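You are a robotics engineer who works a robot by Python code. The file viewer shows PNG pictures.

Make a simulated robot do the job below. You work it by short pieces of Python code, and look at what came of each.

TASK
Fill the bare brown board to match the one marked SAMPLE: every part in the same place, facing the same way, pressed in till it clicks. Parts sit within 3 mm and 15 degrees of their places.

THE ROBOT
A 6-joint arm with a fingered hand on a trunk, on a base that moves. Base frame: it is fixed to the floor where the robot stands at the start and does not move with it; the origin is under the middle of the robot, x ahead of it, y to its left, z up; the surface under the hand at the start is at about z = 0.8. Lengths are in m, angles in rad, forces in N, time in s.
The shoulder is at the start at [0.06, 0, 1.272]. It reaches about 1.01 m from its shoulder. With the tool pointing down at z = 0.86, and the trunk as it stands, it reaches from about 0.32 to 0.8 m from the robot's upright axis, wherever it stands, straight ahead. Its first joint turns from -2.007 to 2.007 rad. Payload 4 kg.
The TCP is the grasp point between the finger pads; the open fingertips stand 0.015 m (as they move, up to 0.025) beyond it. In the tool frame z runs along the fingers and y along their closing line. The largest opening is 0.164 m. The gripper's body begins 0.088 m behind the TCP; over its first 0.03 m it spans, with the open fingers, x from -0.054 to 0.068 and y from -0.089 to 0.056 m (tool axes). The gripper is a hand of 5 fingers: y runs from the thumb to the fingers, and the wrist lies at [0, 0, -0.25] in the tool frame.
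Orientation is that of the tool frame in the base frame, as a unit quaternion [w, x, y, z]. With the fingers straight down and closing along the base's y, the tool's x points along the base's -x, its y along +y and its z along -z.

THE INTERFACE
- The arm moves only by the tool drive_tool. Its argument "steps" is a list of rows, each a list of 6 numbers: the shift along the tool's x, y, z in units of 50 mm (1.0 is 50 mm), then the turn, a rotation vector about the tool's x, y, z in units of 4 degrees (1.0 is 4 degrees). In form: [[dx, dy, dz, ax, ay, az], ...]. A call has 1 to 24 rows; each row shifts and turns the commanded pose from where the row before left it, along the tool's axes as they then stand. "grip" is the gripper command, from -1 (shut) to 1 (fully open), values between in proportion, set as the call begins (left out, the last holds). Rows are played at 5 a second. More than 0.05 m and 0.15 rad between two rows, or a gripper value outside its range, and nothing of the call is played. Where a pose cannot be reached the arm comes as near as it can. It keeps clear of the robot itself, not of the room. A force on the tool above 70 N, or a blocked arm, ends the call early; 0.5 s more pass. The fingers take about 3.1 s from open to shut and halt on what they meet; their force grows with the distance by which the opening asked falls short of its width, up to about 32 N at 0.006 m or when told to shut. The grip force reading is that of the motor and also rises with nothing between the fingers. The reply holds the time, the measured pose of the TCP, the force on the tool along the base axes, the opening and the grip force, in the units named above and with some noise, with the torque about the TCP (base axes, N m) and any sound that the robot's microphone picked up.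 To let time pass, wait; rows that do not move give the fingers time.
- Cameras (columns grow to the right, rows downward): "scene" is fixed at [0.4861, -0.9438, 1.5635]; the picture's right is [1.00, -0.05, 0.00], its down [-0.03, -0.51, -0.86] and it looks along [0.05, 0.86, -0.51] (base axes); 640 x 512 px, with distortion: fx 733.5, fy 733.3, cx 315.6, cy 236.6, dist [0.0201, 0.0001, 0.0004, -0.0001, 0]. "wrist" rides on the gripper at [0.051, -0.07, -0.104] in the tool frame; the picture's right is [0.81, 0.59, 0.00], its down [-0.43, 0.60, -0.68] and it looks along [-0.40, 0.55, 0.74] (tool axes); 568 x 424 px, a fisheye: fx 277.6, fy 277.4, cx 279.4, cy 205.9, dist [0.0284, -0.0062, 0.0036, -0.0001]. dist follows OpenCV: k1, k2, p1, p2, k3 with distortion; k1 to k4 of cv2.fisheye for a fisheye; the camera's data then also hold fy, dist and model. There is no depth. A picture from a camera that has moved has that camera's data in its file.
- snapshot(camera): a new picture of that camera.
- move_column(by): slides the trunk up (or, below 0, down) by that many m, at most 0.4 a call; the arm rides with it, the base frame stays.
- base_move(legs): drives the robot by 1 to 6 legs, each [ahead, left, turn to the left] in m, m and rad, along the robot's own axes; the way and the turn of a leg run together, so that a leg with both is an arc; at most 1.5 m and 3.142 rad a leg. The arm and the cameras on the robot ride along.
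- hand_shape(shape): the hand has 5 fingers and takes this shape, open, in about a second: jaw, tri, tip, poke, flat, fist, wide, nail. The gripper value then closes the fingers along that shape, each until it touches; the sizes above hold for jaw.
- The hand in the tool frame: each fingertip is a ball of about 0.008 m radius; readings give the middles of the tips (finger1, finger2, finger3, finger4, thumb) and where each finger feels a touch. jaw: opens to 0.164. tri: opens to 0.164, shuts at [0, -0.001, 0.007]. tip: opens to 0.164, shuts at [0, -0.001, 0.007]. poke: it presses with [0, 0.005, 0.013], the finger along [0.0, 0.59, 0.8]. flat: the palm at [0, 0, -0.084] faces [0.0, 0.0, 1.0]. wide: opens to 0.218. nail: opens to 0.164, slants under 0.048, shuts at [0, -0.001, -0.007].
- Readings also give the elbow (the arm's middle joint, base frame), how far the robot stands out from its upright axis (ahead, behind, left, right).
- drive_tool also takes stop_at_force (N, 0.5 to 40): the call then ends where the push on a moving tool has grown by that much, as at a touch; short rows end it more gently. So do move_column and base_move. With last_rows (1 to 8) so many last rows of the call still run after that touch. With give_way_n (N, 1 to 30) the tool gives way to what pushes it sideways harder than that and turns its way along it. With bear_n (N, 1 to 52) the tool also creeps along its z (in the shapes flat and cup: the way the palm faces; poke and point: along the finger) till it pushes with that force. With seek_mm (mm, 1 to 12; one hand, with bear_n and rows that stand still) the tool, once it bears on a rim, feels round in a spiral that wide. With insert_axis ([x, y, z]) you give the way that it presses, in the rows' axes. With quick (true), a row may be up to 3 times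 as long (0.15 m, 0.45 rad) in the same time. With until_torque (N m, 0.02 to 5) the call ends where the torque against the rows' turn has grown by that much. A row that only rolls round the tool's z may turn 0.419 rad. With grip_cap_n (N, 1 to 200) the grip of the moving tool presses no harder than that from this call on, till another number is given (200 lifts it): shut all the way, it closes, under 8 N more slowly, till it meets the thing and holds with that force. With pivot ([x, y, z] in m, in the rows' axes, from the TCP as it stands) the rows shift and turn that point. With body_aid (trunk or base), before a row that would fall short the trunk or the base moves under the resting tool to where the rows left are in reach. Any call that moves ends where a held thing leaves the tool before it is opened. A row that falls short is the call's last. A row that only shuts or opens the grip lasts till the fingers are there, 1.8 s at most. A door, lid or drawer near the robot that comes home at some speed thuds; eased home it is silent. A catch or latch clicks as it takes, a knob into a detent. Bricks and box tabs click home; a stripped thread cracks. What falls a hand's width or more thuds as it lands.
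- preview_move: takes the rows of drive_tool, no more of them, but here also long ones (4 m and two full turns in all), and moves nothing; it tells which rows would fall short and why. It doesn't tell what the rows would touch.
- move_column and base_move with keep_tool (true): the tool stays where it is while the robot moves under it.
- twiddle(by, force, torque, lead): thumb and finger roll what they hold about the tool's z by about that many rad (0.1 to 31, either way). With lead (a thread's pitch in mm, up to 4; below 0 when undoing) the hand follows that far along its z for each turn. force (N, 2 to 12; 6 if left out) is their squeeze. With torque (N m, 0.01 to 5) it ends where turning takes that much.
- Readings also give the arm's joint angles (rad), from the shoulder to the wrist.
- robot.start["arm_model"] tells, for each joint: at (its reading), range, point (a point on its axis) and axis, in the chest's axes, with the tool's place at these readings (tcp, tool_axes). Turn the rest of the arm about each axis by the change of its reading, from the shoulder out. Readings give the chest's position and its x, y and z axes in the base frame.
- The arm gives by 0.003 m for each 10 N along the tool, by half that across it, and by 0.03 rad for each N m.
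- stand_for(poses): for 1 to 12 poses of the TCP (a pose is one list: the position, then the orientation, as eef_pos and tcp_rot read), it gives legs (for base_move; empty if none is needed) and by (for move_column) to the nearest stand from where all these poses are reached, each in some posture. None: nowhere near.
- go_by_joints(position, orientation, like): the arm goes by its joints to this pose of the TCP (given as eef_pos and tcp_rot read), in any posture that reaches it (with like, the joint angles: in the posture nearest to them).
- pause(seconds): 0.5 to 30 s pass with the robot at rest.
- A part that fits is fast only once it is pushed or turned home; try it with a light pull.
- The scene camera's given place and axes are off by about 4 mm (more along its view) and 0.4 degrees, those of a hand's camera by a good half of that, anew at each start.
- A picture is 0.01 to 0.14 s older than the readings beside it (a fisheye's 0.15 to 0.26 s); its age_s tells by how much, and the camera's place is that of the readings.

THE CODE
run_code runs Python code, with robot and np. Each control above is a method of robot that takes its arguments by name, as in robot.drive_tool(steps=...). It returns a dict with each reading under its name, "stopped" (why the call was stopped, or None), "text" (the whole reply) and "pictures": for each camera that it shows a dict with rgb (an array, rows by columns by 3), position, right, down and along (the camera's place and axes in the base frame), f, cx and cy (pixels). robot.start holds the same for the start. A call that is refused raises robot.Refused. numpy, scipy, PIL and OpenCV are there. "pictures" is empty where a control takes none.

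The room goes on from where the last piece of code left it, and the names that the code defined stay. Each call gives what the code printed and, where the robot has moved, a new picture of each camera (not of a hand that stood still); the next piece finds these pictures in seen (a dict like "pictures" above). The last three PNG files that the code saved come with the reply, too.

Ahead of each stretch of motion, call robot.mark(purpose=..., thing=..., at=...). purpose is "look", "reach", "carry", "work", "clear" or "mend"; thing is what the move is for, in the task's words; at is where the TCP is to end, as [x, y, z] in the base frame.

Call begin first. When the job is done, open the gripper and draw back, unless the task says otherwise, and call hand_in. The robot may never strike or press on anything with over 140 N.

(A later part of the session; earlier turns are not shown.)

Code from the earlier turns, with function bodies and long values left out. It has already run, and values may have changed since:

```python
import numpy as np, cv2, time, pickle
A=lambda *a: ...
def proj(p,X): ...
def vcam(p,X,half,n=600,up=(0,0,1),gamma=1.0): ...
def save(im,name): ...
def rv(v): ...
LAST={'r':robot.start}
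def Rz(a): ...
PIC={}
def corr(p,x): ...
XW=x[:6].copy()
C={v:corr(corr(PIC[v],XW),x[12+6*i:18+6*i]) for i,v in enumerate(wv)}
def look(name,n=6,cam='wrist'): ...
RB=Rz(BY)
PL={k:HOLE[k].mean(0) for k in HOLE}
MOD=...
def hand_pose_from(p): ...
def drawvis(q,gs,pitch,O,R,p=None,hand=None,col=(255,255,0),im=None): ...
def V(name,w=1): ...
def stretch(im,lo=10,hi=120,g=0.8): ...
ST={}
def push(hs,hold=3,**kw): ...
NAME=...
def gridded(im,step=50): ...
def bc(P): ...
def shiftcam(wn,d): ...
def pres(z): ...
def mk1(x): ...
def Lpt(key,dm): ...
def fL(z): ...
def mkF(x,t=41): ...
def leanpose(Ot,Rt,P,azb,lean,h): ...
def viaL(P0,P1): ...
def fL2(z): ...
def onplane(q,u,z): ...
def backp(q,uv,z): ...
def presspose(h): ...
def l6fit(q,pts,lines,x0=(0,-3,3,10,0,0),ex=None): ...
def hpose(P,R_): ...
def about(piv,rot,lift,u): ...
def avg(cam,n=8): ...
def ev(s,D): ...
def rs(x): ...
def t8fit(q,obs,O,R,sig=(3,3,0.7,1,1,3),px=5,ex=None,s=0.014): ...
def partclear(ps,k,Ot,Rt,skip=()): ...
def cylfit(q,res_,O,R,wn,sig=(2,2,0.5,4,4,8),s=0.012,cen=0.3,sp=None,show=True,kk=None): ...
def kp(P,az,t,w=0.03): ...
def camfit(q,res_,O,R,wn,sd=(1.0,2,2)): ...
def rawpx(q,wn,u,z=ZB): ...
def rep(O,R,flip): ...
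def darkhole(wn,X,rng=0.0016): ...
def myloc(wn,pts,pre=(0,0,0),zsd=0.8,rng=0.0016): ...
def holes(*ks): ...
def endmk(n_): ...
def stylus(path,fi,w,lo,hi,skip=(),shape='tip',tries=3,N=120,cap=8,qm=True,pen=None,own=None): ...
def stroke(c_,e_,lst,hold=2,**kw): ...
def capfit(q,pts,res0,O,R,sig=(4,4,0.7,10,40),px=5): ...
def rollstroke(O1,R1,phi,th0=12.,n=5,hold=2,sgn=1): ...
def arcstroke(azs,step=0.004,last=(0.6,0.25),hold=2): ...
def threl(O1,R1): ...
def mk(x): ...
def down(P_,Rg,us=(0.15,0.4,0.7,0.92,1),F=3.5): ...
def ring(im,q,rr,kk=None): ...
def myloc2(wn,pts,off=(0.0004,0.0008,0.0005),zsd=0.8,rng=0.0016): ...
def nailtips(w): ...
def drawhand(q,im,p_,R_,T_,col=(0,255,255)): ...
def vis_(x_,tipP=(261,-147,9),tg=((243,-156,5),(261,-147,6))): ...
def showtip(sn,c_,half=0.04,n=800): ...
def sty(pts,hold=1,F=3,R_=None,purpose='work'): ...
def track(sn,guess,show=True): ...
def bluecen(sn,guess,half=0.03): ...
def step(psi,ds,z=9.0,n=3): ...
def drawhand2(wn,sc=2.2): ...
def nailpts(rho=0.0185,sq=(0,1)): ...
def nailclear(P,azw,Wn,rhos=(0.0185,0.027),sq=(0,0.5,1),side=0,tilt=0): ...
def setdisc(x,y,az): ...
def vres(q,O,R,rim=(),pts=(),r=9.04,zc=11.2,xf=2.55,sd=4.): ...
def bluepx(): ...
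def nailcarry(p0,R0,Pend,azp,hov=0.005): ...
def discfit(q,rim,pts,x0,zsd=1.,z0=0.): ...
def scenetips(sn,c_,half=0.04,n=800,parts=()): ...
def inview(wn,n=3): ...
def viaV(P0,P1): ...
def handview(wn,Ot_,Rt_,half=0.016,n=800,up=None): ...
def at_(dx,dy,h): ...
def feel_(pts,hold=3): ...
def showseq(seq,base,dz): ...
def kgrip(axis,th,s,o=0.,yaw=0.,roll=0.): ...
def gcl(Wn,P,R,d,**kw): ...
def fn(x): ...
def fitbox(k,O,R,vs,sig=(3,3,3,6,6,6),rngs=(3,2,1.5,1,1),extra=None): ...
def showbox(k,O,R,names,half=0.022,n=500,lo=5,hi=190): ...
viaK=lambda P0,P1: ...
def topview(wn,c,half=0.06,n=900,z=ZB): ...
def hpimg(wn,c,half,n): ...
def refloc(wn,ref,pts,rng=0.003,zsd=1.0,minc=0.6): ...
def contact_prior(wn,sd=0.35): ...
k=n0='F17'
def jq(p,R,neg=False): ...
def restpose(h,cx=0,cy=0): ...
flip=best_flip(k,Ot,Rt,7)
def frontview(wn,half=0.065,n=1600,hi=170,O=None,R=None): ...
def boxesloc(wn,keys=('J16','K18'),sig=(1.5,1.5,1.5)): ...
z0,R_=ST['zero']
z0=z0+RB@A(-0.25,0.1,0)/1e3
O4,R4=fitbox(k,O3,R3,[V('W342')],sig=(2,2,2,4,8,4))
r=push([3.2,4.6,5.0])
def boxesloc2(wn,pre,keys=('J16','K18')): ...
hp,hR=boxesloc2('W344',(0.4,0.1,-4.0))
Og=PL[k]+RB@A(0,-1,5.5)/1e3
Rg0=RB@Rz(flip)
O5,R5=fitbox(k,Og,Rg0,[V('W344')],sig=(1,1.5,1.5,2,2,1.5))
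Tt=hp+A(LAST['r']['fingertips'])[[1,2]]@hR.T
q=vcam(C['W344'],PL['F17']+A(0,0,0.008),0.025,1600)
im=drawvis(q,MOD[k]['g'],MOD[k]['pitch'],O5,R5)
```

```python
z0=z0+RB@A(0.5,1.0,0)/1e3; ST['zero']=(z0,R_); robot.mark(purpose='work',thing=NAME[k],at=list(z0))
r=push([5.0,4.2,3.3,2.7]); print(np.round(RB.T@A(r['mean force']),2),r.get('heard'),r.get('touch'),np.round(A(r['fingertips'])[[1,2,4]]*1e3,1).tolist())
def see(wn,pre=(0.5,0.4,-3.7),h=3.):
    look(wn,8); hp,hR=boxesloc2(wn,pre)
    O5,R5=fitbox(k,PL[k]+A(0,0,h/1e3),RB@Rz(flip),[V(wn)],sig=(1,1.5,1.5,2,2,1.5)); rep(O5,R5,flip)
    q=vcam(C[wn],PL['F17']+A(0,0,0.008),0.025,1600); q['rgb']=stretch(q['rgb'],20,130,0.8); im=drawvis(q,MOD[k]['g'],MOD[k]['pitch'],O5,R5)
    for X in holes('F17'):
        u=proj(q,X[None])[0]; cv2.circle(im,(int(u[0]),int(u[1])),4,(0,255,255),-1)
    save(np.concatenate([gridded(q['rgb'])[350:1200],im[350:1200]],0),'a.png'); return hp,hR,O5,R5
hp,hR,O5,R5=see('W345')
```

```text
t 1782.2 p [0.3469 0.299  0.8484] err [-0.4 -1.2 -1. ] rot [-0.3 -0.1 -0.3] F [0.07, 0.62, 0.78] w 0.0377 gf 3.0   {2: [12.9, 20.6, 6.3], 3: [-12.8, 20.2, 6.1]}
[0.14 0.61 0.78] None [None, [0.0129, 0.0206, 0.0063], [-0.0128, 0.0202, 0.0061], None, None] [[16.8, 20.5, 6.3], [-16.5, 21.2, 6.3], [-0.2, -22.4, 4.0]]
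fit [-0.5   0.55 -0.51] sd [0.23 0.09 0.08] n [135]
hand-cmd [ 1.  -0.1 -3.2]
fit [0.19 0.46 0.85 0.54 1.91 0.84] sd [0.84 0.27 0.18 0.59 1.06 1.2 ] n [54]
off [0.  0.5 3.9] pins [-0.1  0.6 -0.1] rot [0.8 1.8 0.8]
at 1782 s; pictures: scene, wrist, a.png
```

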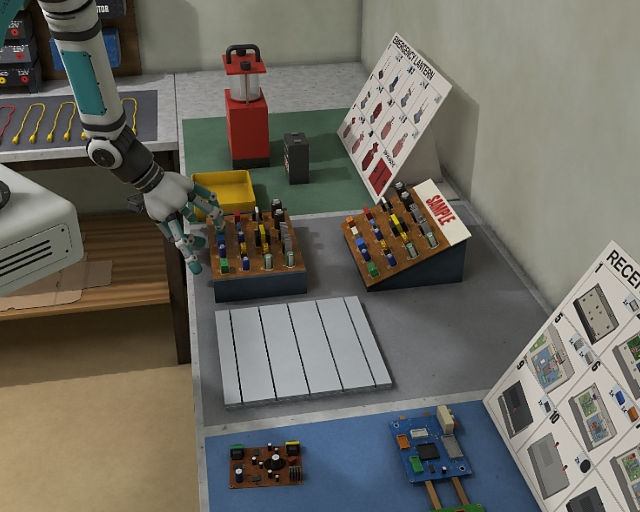

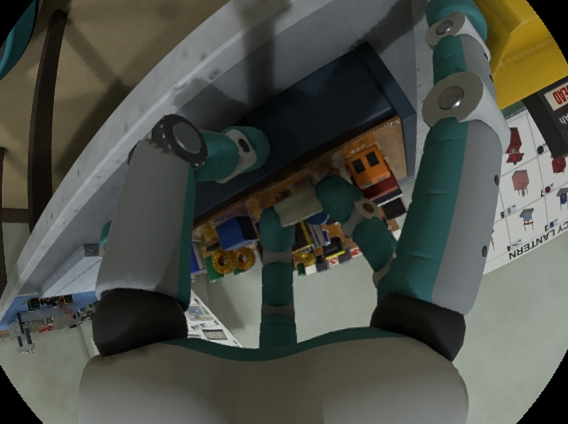

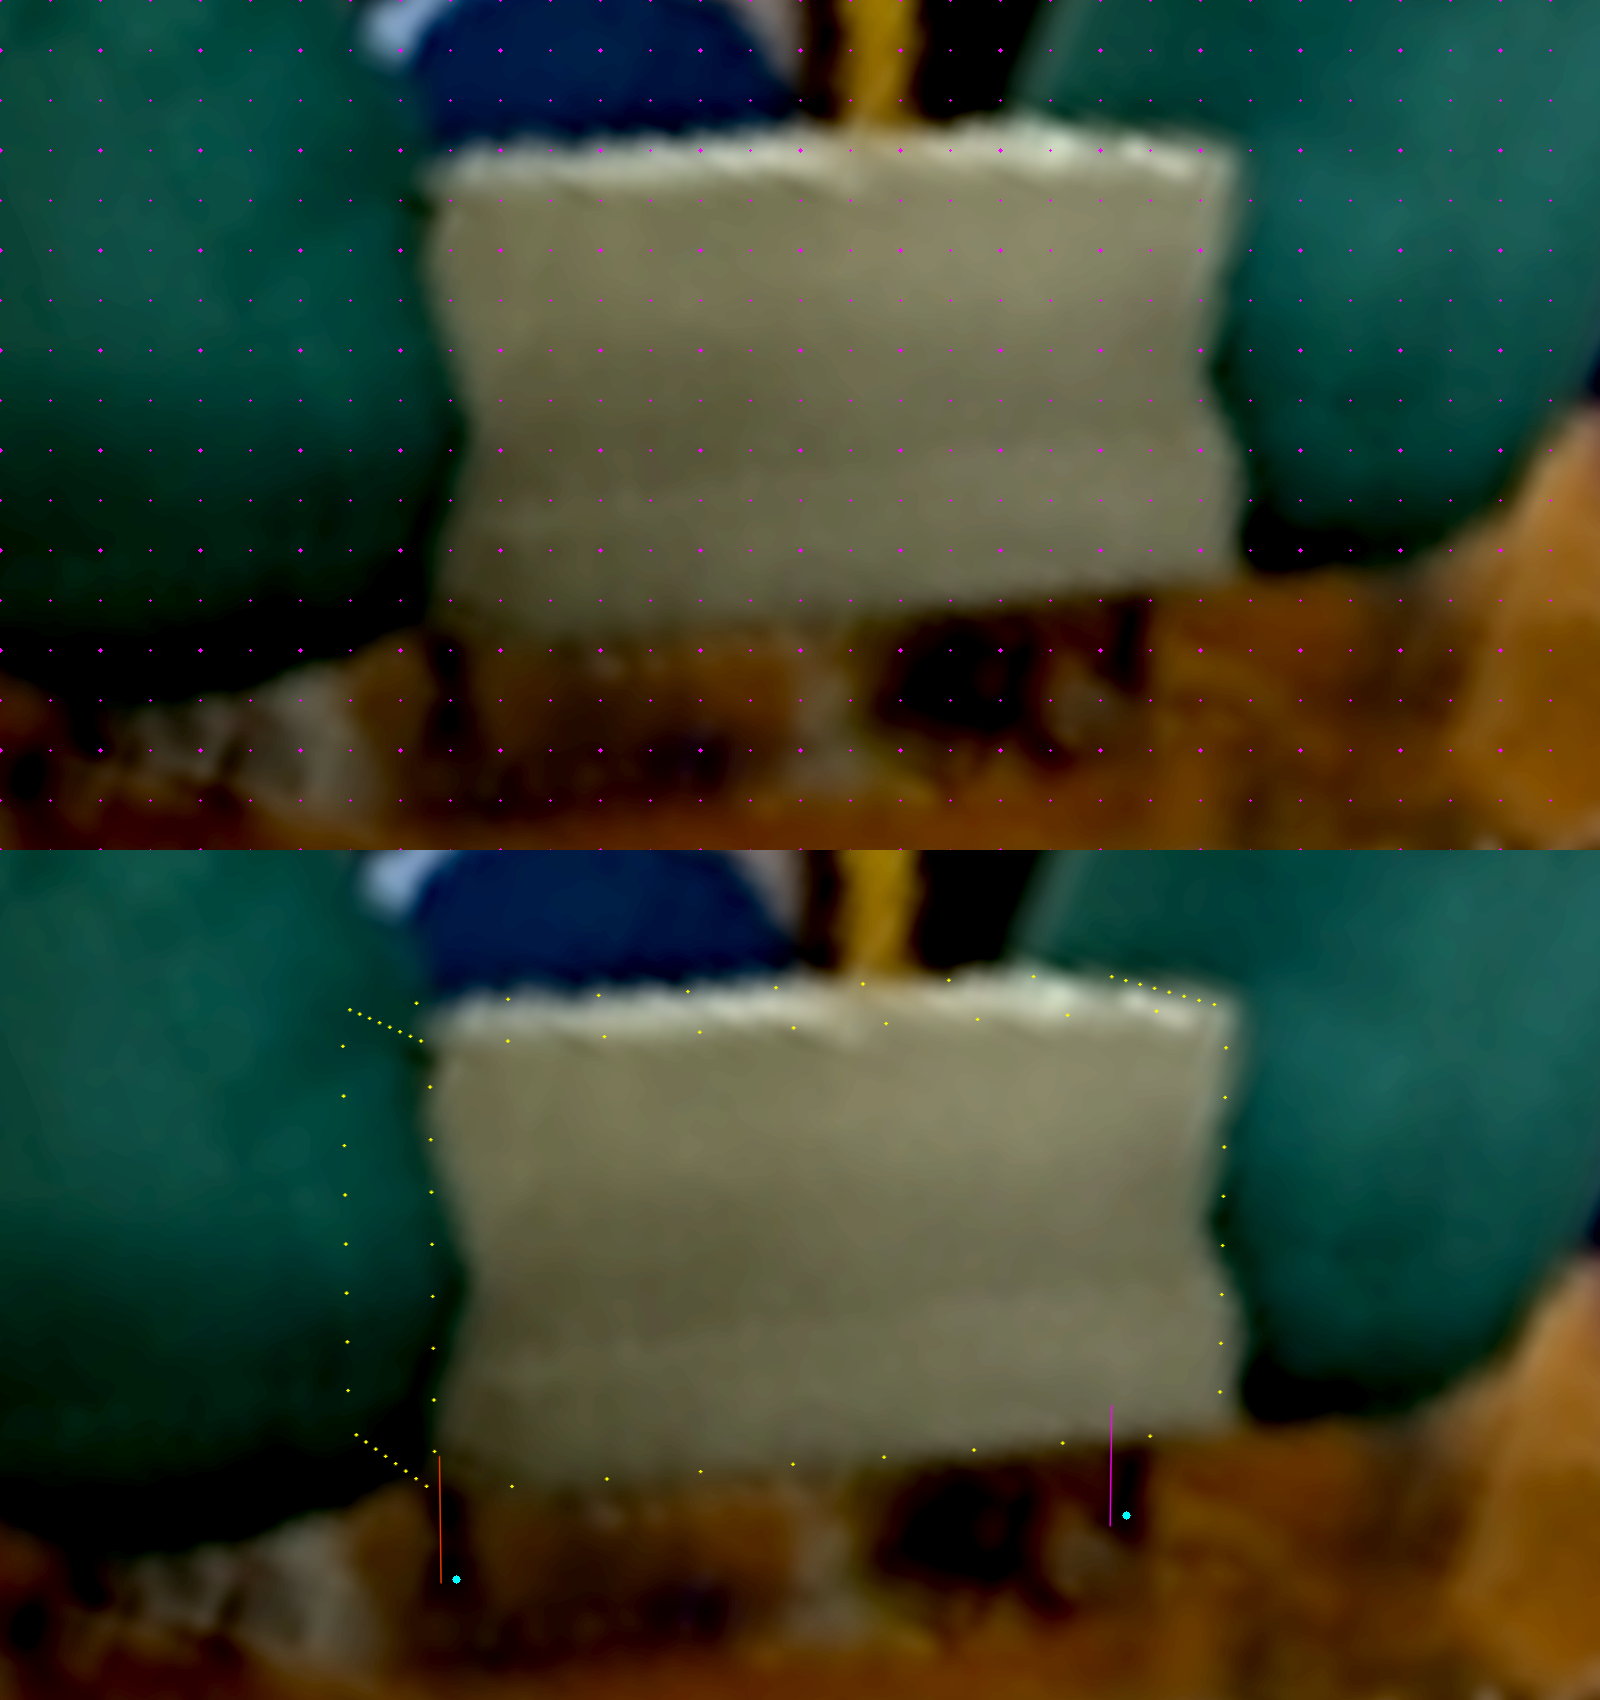

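```python
F=feel_([(0,0,3.9),(0.5,-0.15,4.3),(0.9,-0.3,4.2),(0.9,-0.3,3.2),(0.9,-0.3,2.2)]); r=LAST['r']; print(r.get('touch'),np.round(A(r['fingertips'])[[1,2,4]]*1e3,1).tolist(),r['grasp_force'])
hp,hR,O5,R5=see('W346',pre=(0.8,0.1,-3.4))
```

```text
(0.9, -0.3, 2.2) F [-0.11  0.73  1.05] None w 0.0377
[None, [0.0132, 0.0207, 0.006], [-0.014, 0.0211, 0.0054], None, None] [[16.8, 20.5, 6.3], [-16.5, 21.2, 6.3], [-0.2, -22.4, 4.0]] 2.8
fit [ 0.1   0.22 -0.55] sd [0.24 0.08 0.08] n [134]
hand-cmd [ 0.7 -0.1 -2.9]
fit [0.43 0.31 0.88 0.27 2.23 0.71] sd [0.84 0.28 0.18 0.62 1.07 1.21] n [50]
off [0.2 0.3 3.9] pins [ 0.1  0.4 -0.1] rot [0.5 2.2 0.7]
at 1784 s; pictures: scene, wrist, a.png
```

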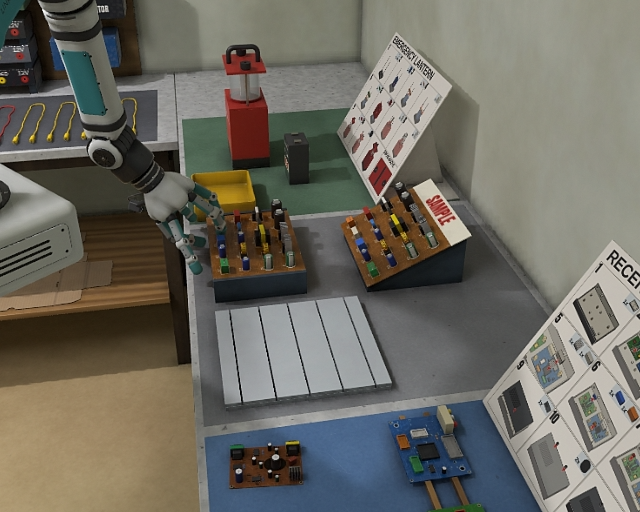

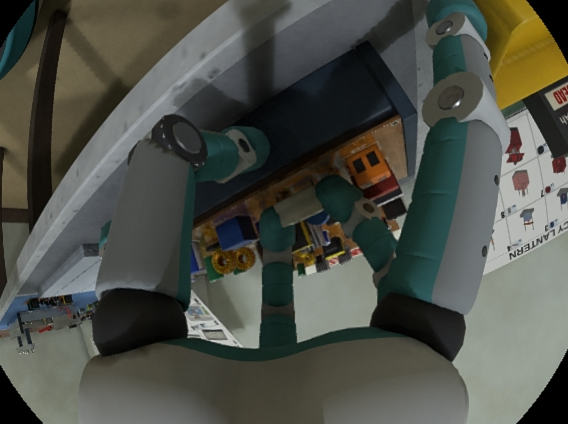

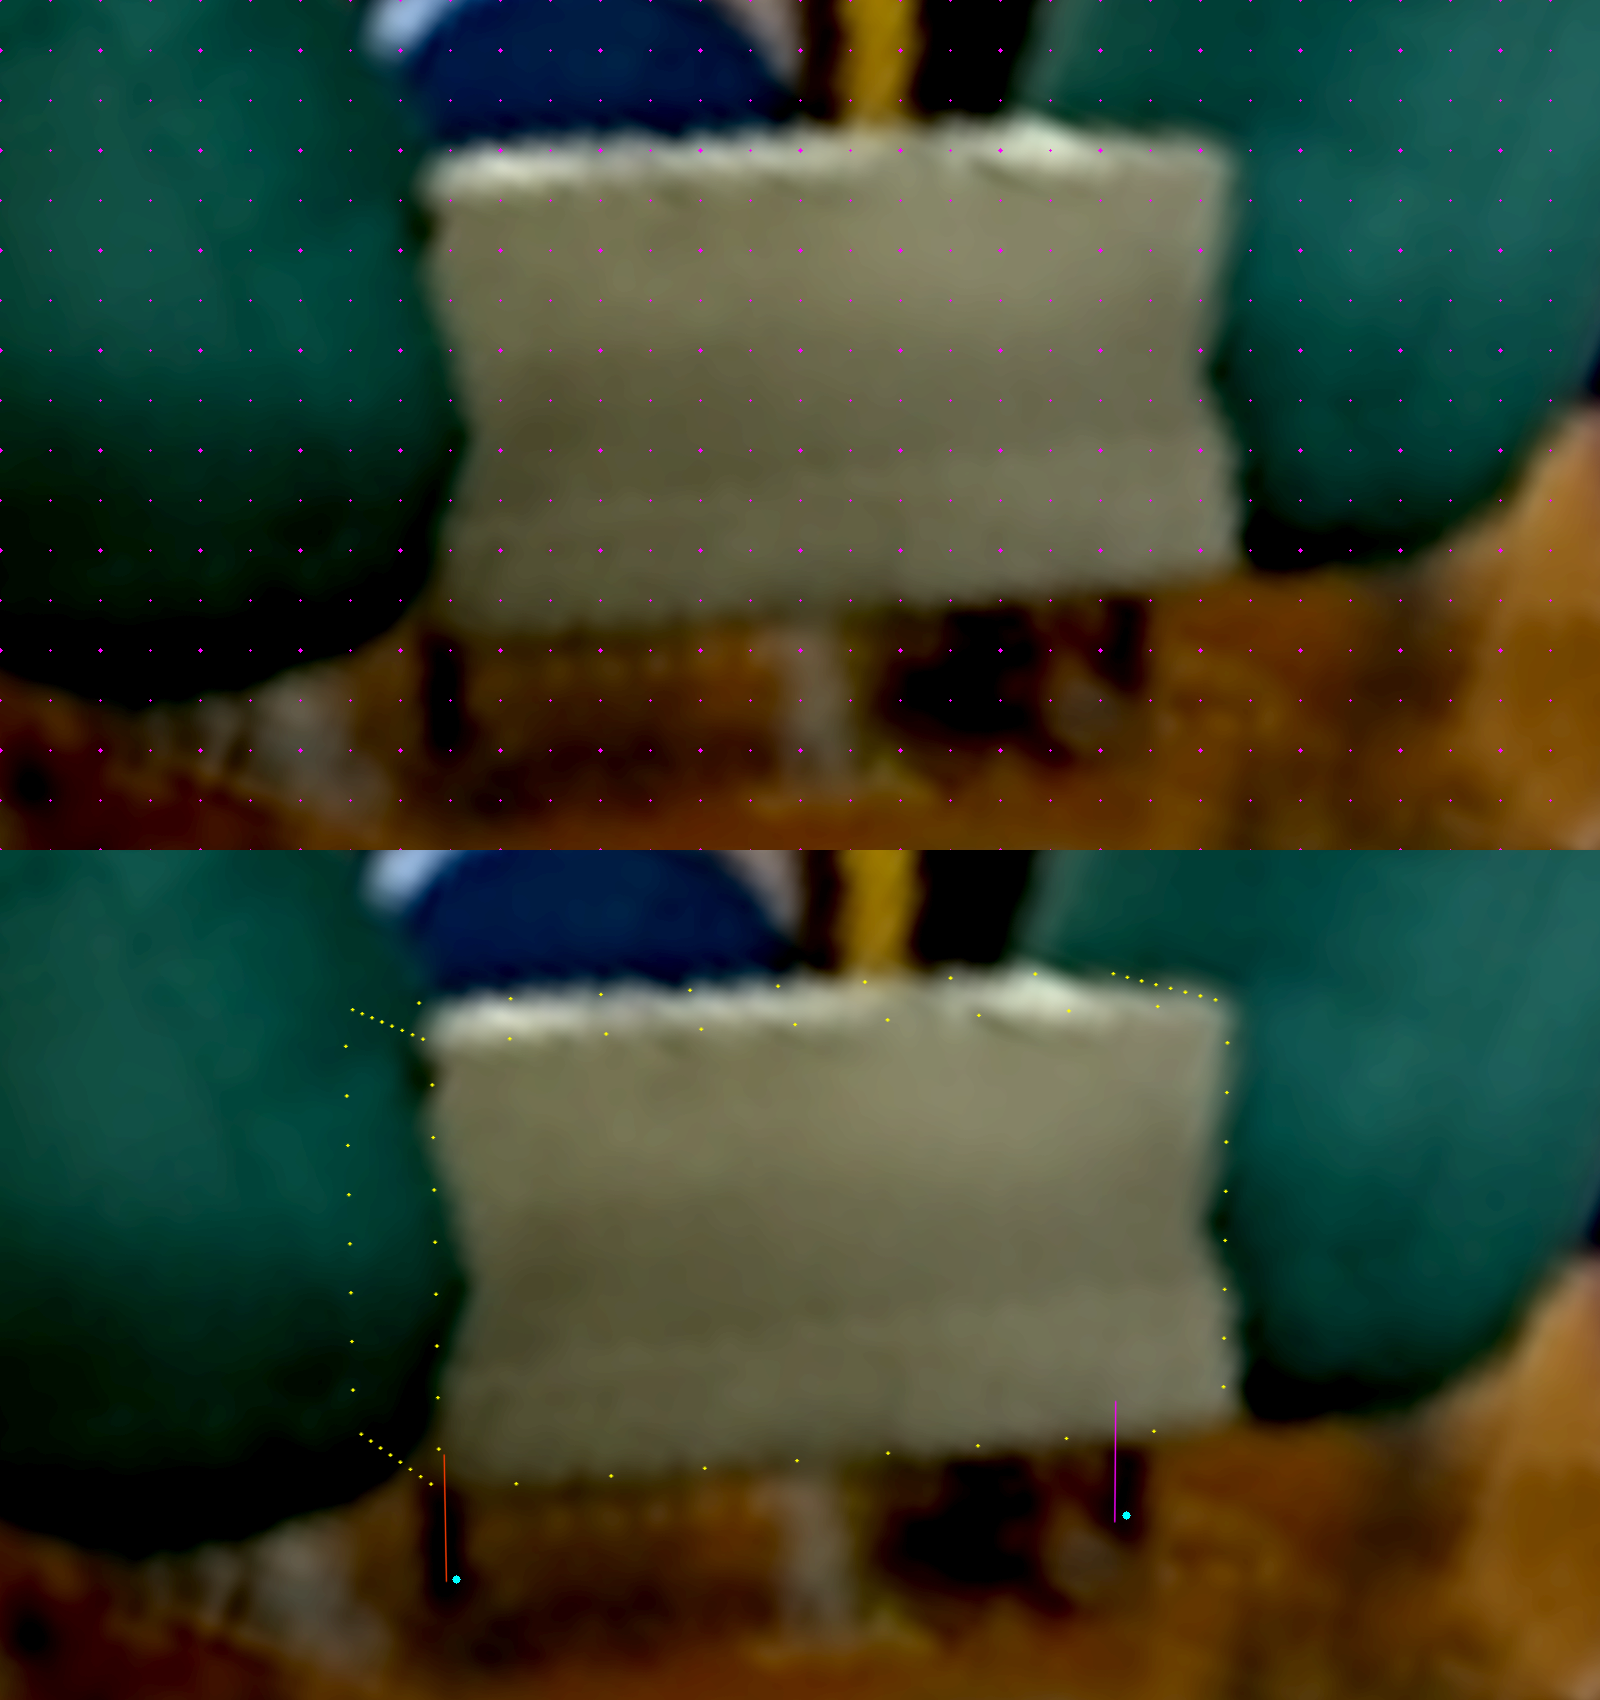

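```python
Tt=hp+A(LAST['r']['fingertips'])[[1,2]]@hR.T; print(np.round((Tt-PL[k])@RB*1e3,1).tolist())
F=feel_([(0.9,-0.3,3.6),(1.2,-0.35,4.9),(1.9,-0.5,4.9),(1.9,-0.5,3.8),(1.9,-0.5,2.8),(1.9,-0.5,2.1)]); r=LAST['r']; print(r.get('touch'),np.round(A(r['fingertips'])[[1,2,4]]*1e3,1).tolist(),r['grasp_force'])
hp,hR,O5,R5=see('W347',pre=(0.8,0.1,-3.3))
```

```text
[[-0.5, 17.4, 9.0], [0.4, -15.9, 10.0]]
(1.9, -0.5, 2.1) F [-0.11  0.25  1.68] None w 0.038
[None, [0.0132, 0.0212, 0.0056], [-0.0136, 0.0214, 0.006], None, None] [[16.8, 20.5, 6.3], [-16.5, 21.2, 6.3], [-0.2, -22.4, 4.0]] 3.3
fit [-0.47  0.29 -0.22] sd [0.24 0.08 0.08] n [132]
hand-cmd [ 1.3 -0.2 -3.1]
fit [ 1.03  0.31  0.99 -0.55  3.62  0.93] sd [0.86 0.28 0.19 0.72 1.24 1.21] n [52]
off [0.6 0.2 4. ] pins [0.4 0.2 0. ] rot [-0.1  3.7  0.9]
at 1786 s; pictures: scene, wrist, a.png
```

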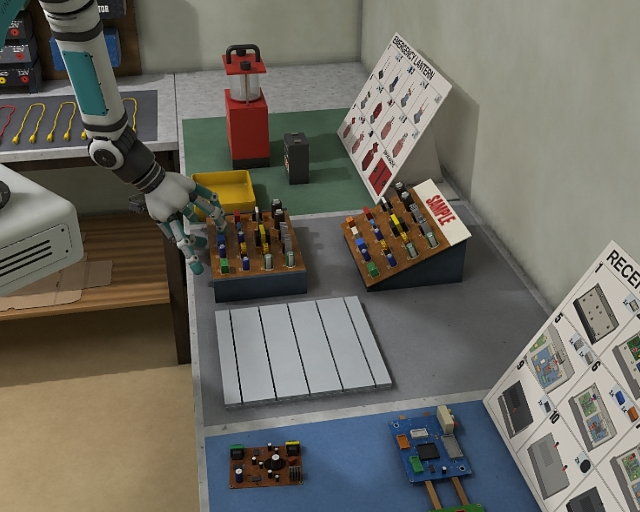

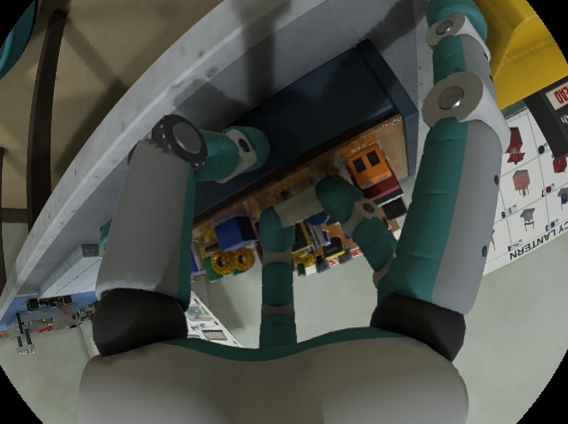

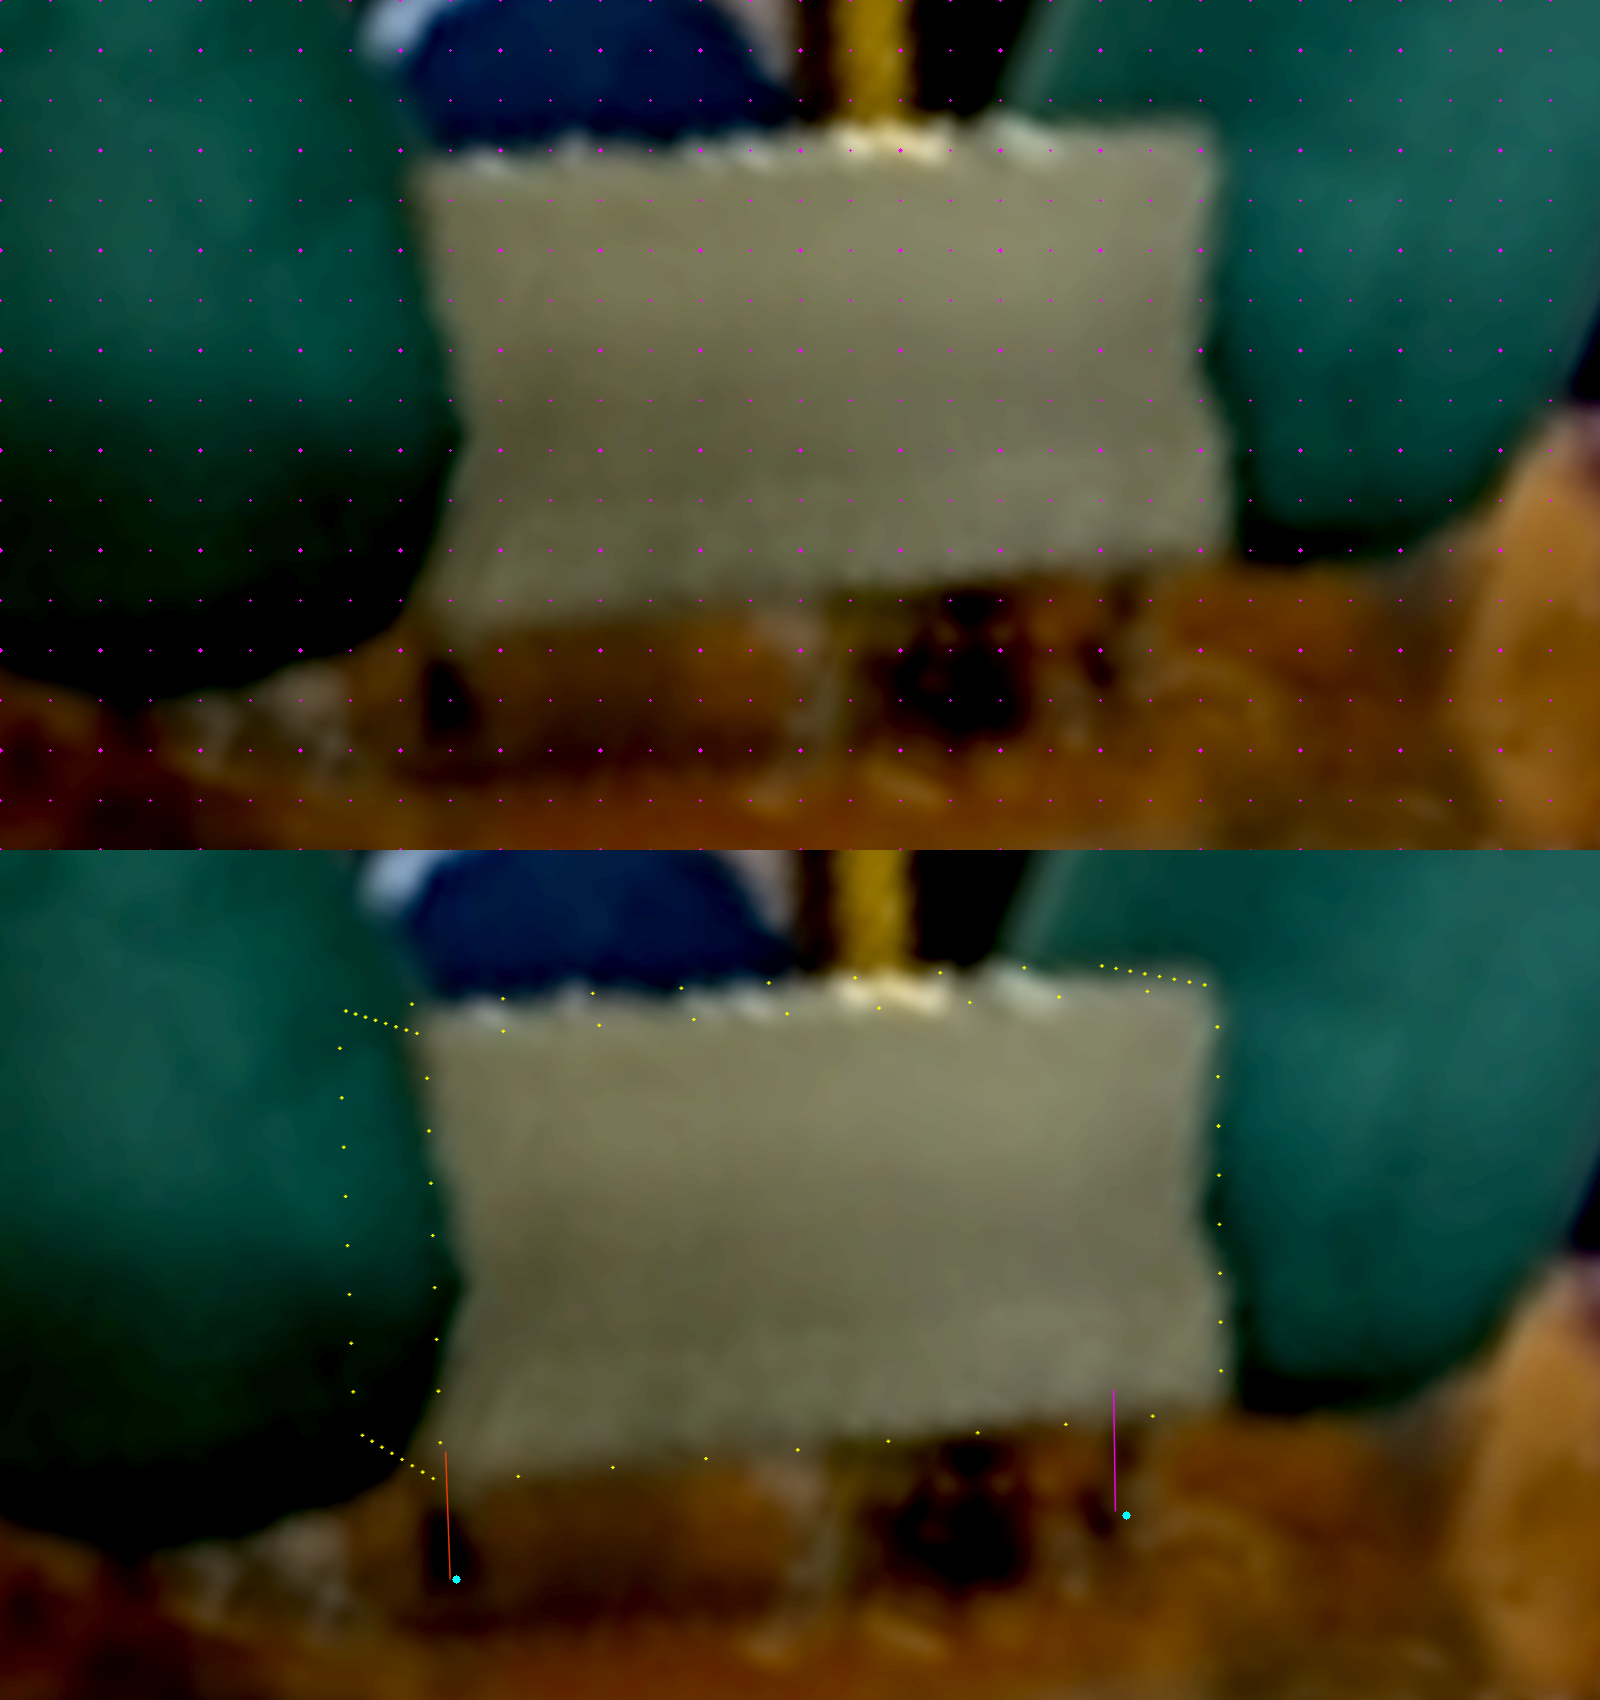

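```python
robot.mark(purpose='mend',thing=NAME[k],at=list(z0+A(0,0,0.007)))
F=feel_([(1.9,-0.5,3.6),(1.9,-0.5,5.6),(1.9,-0.5,7.0)]); r=LAST['r']; print(r.get('touch'),np.round(A(r['fingertips'])[[1,2,4]]*1e3,1).tolist(),r['grasp_force'])
hp,hR,O5,R5=see('W348',pre=(0.8,0.1,-3.9),h=7.2)
```

```text
(1.9, -0.5, 7.0) F [ 0.01 -0.15  0.66] None w 0.038
[None, [0.0133, 0.021, 0.0062], [-0.0128, 0.0205, 0.0062], None, None] [[16.8, 20.5, 6.3], [-16.5, 21.2, 6.3], [-0.2, -22.4, 4.0]] 2.4
fit [-0.17 -0.31  0.03] sd [0.23 0.08 0.08] n [144]
hand-cmd [ 1.   0.4 -3.9]
fit [0.32 1.05 0.19 0.69 2.2  0.99] sd [0.83 0.27 0.18 0.65 1.11 1.21] n [51]
off [0.2 1.1 7.4] pins [0.1 1.2 3.4] rot [0.9 2.1 1. ]
at 1787 s; pictures: scene, wrist, a.png
```

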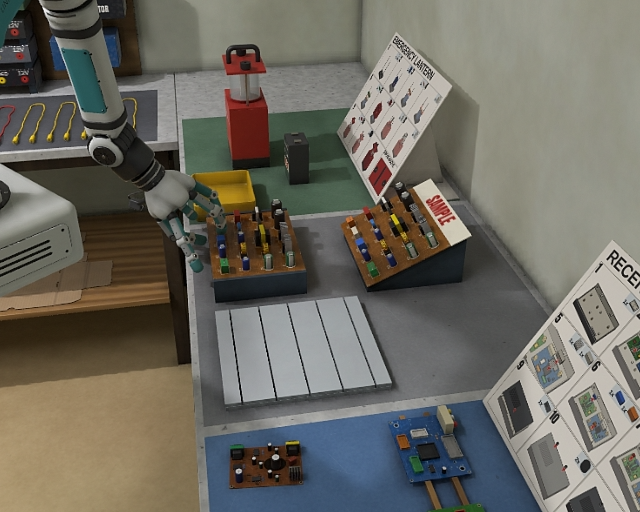

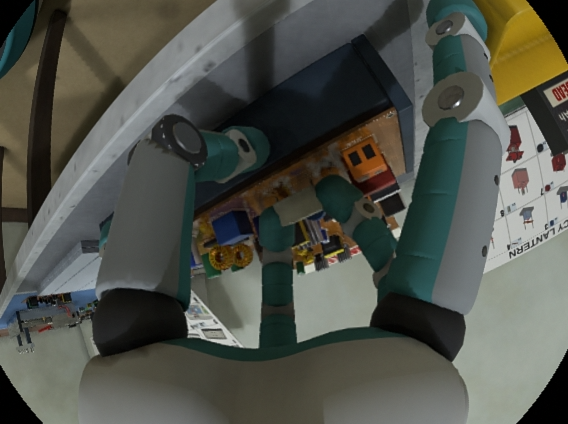

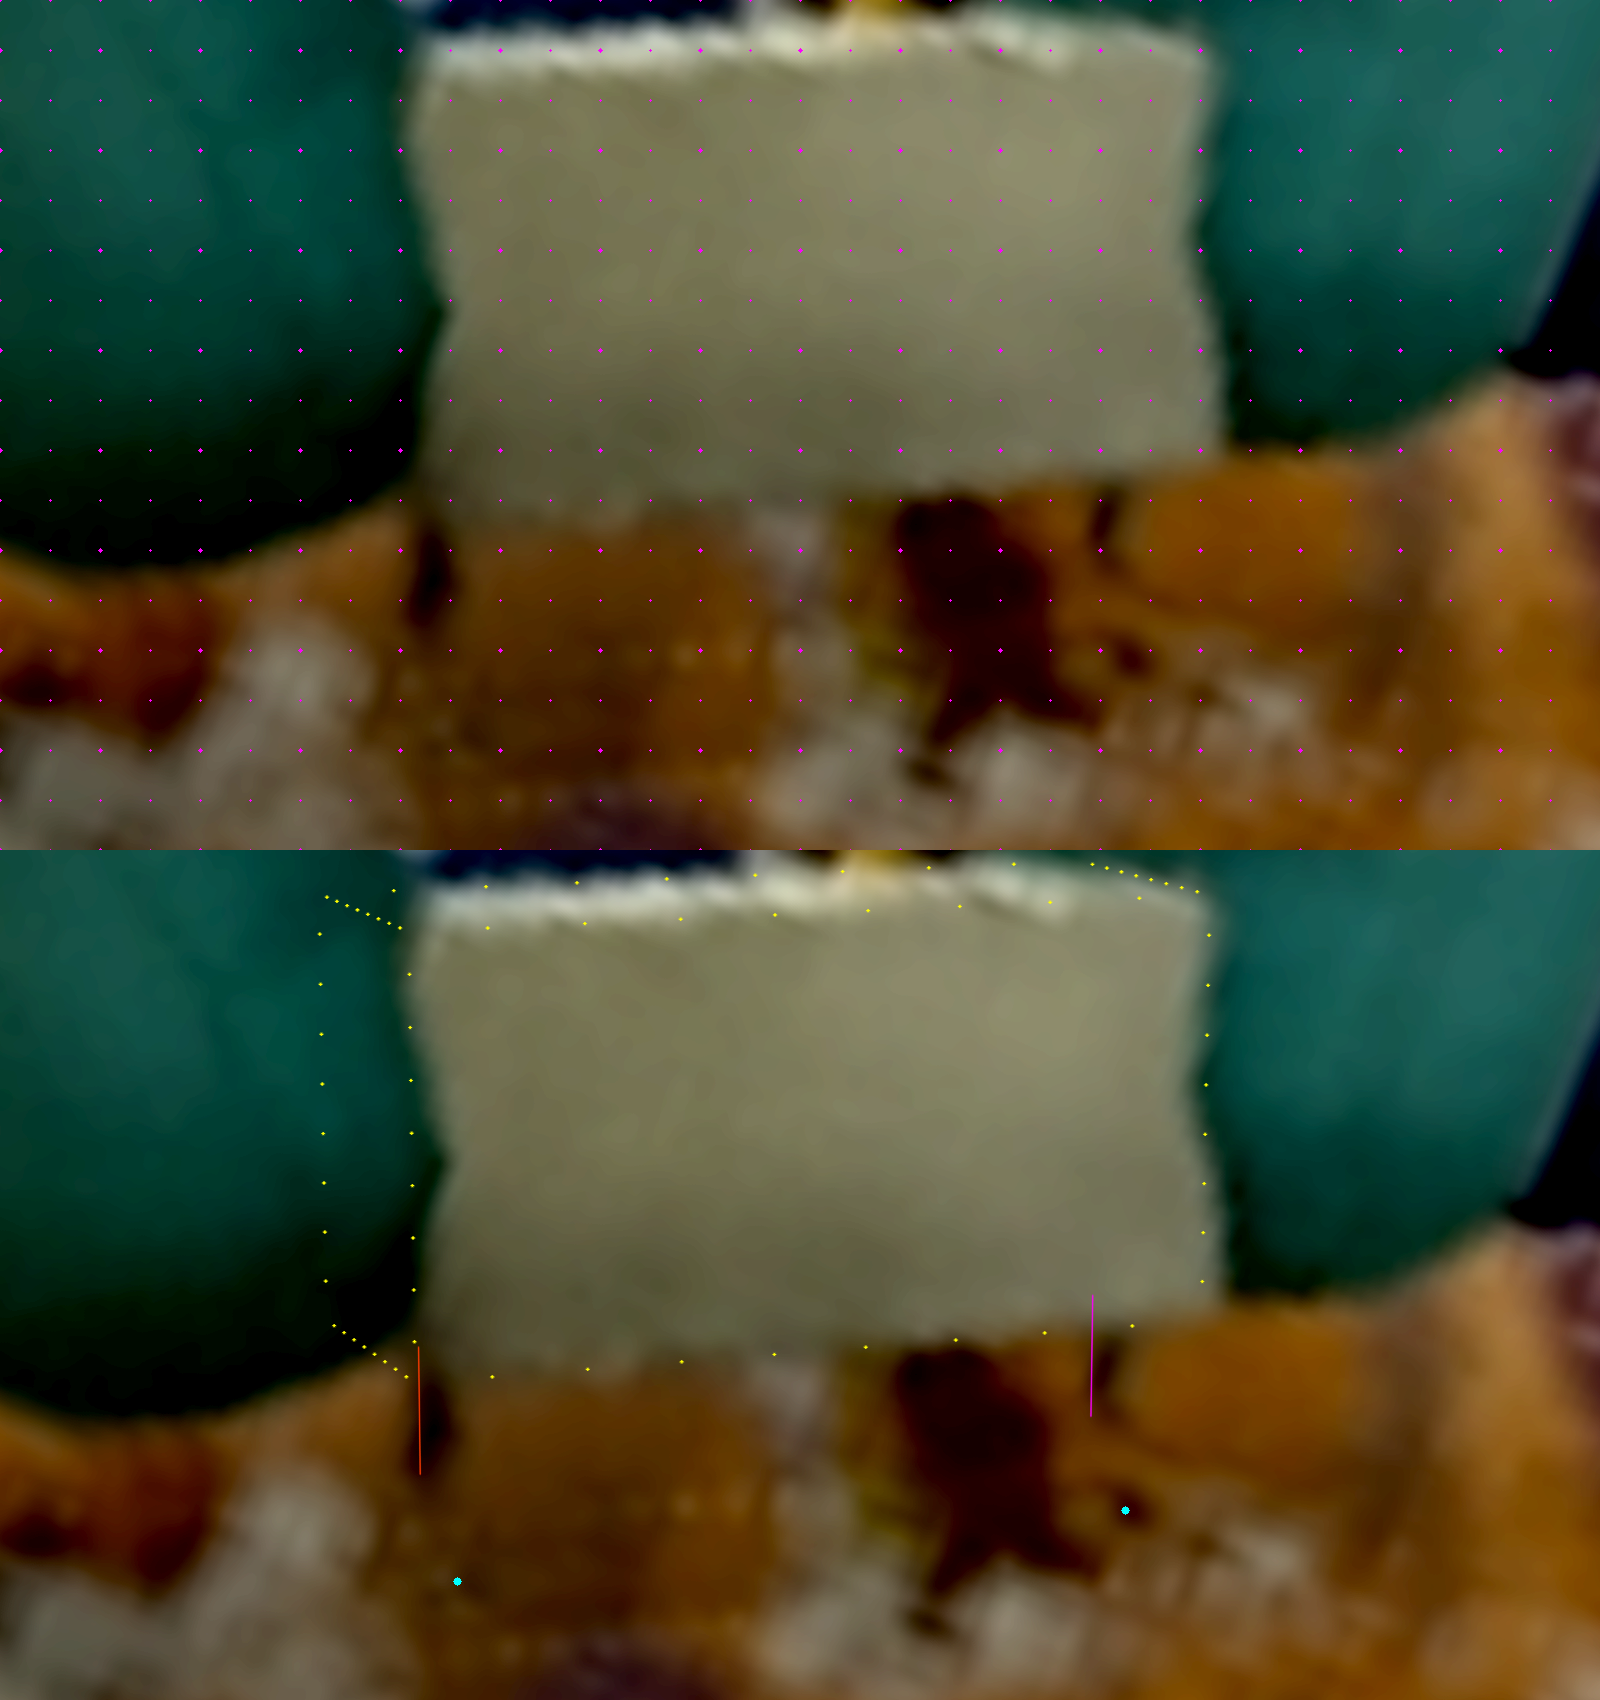

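```python
robot.mark(purpose='work',thing=NAME[k],at=list(z0))
F=feel_([(2.4,-1.3,6.2),(2.5,-1.5,5.2),(2.5,-1.5,4.6)]); r=LAST['r']
hp,hR,O5,R5=see('W349',pre=(0.9,0.3,-3.8),h=4.9)
```

```text
(2.5, -1.5, 4.6) F [0.28 0.08 0.01] None w 0.038
fit [ 0.95 -0.21  0.12] sd [0.25 0.08 0.08] n [131]
hand-cmd [-0.1  0.5 -3.9]
fit [0.32 0.07 0.09 0.64 2.25 1.18] sd [0.82 0.27 0.18 0.64 1.09 1.18] n [52]
off [0.1 0.1 5. ] pins [-0.1  0.2  1. ] rot [0.9 2.2 1.2]
at 1788 s; pictures: scene, wrist, a.png
```

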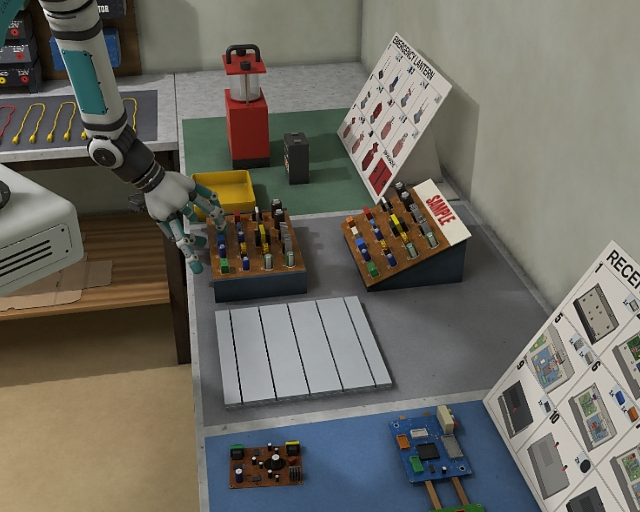

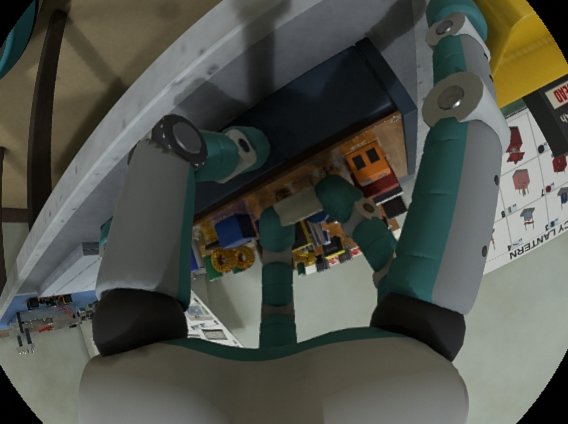

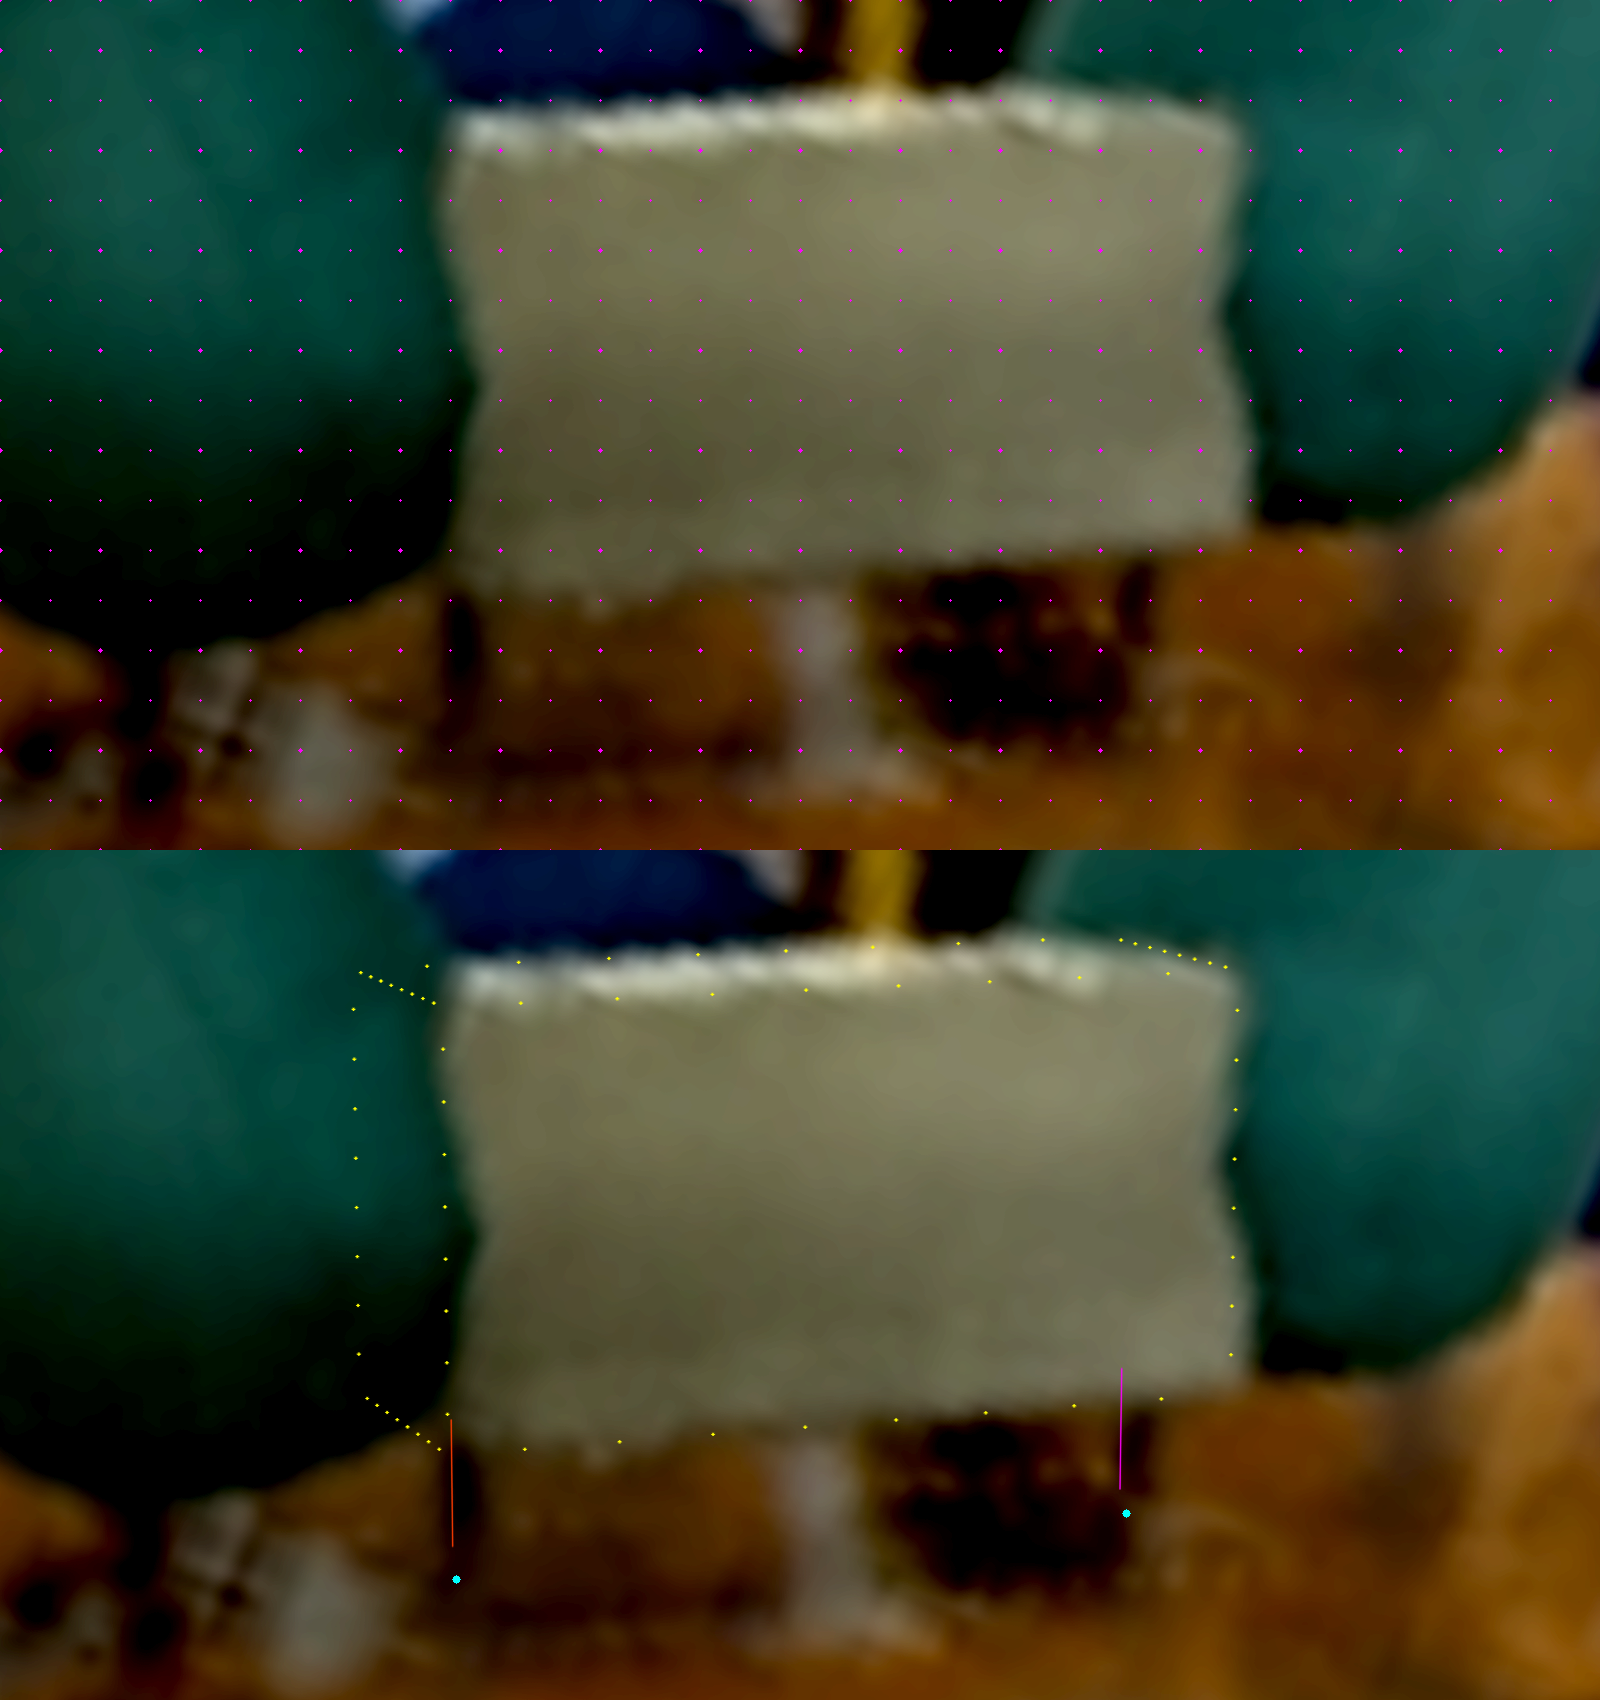

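```python
def yawabout(deg,c):
    global z0,R_
    D=rv(A(0,0,np.radians(deg))); z0=c+D@(z0-c); R_=D@R_; ST['zero']=(z0,R_)
z0=z0+RB@A(2.75,-1.45,0)/1e3; yawabout(1.5,PL[k])
F=feel_([(0,0,4.7),(0,0,4.4),(0,0,3.5),(0,0,2.7),(0,0,2.0)],hold=4); r=LAST['r']
hp,hR,O5,R5=see('W350',pre=(0.6,0.2,-3.5),h=3.0)
```

```text
(0, 0, 2.0) F [ 0.28 -0.57  1.04] None w 0.038
fit [ 0.41 -0.03 -0.5 ] sd [0.25 0.09 0.08] n [127]
hand-cmd [ 0.2  0.2 -3. ]
fit [ 0.78 -0.82  0.86  1.57  2.28  0.67] sd [0.85 0.25 0.18 0.54 1.11 1.23] n [53]
off [ 0.4 -0.7  3.9] pins [ 0.3 -0.6 -0.1] rot [1.8 2.1 0.7]
at 1790 s; pictures: scene, wrist, a.png
```

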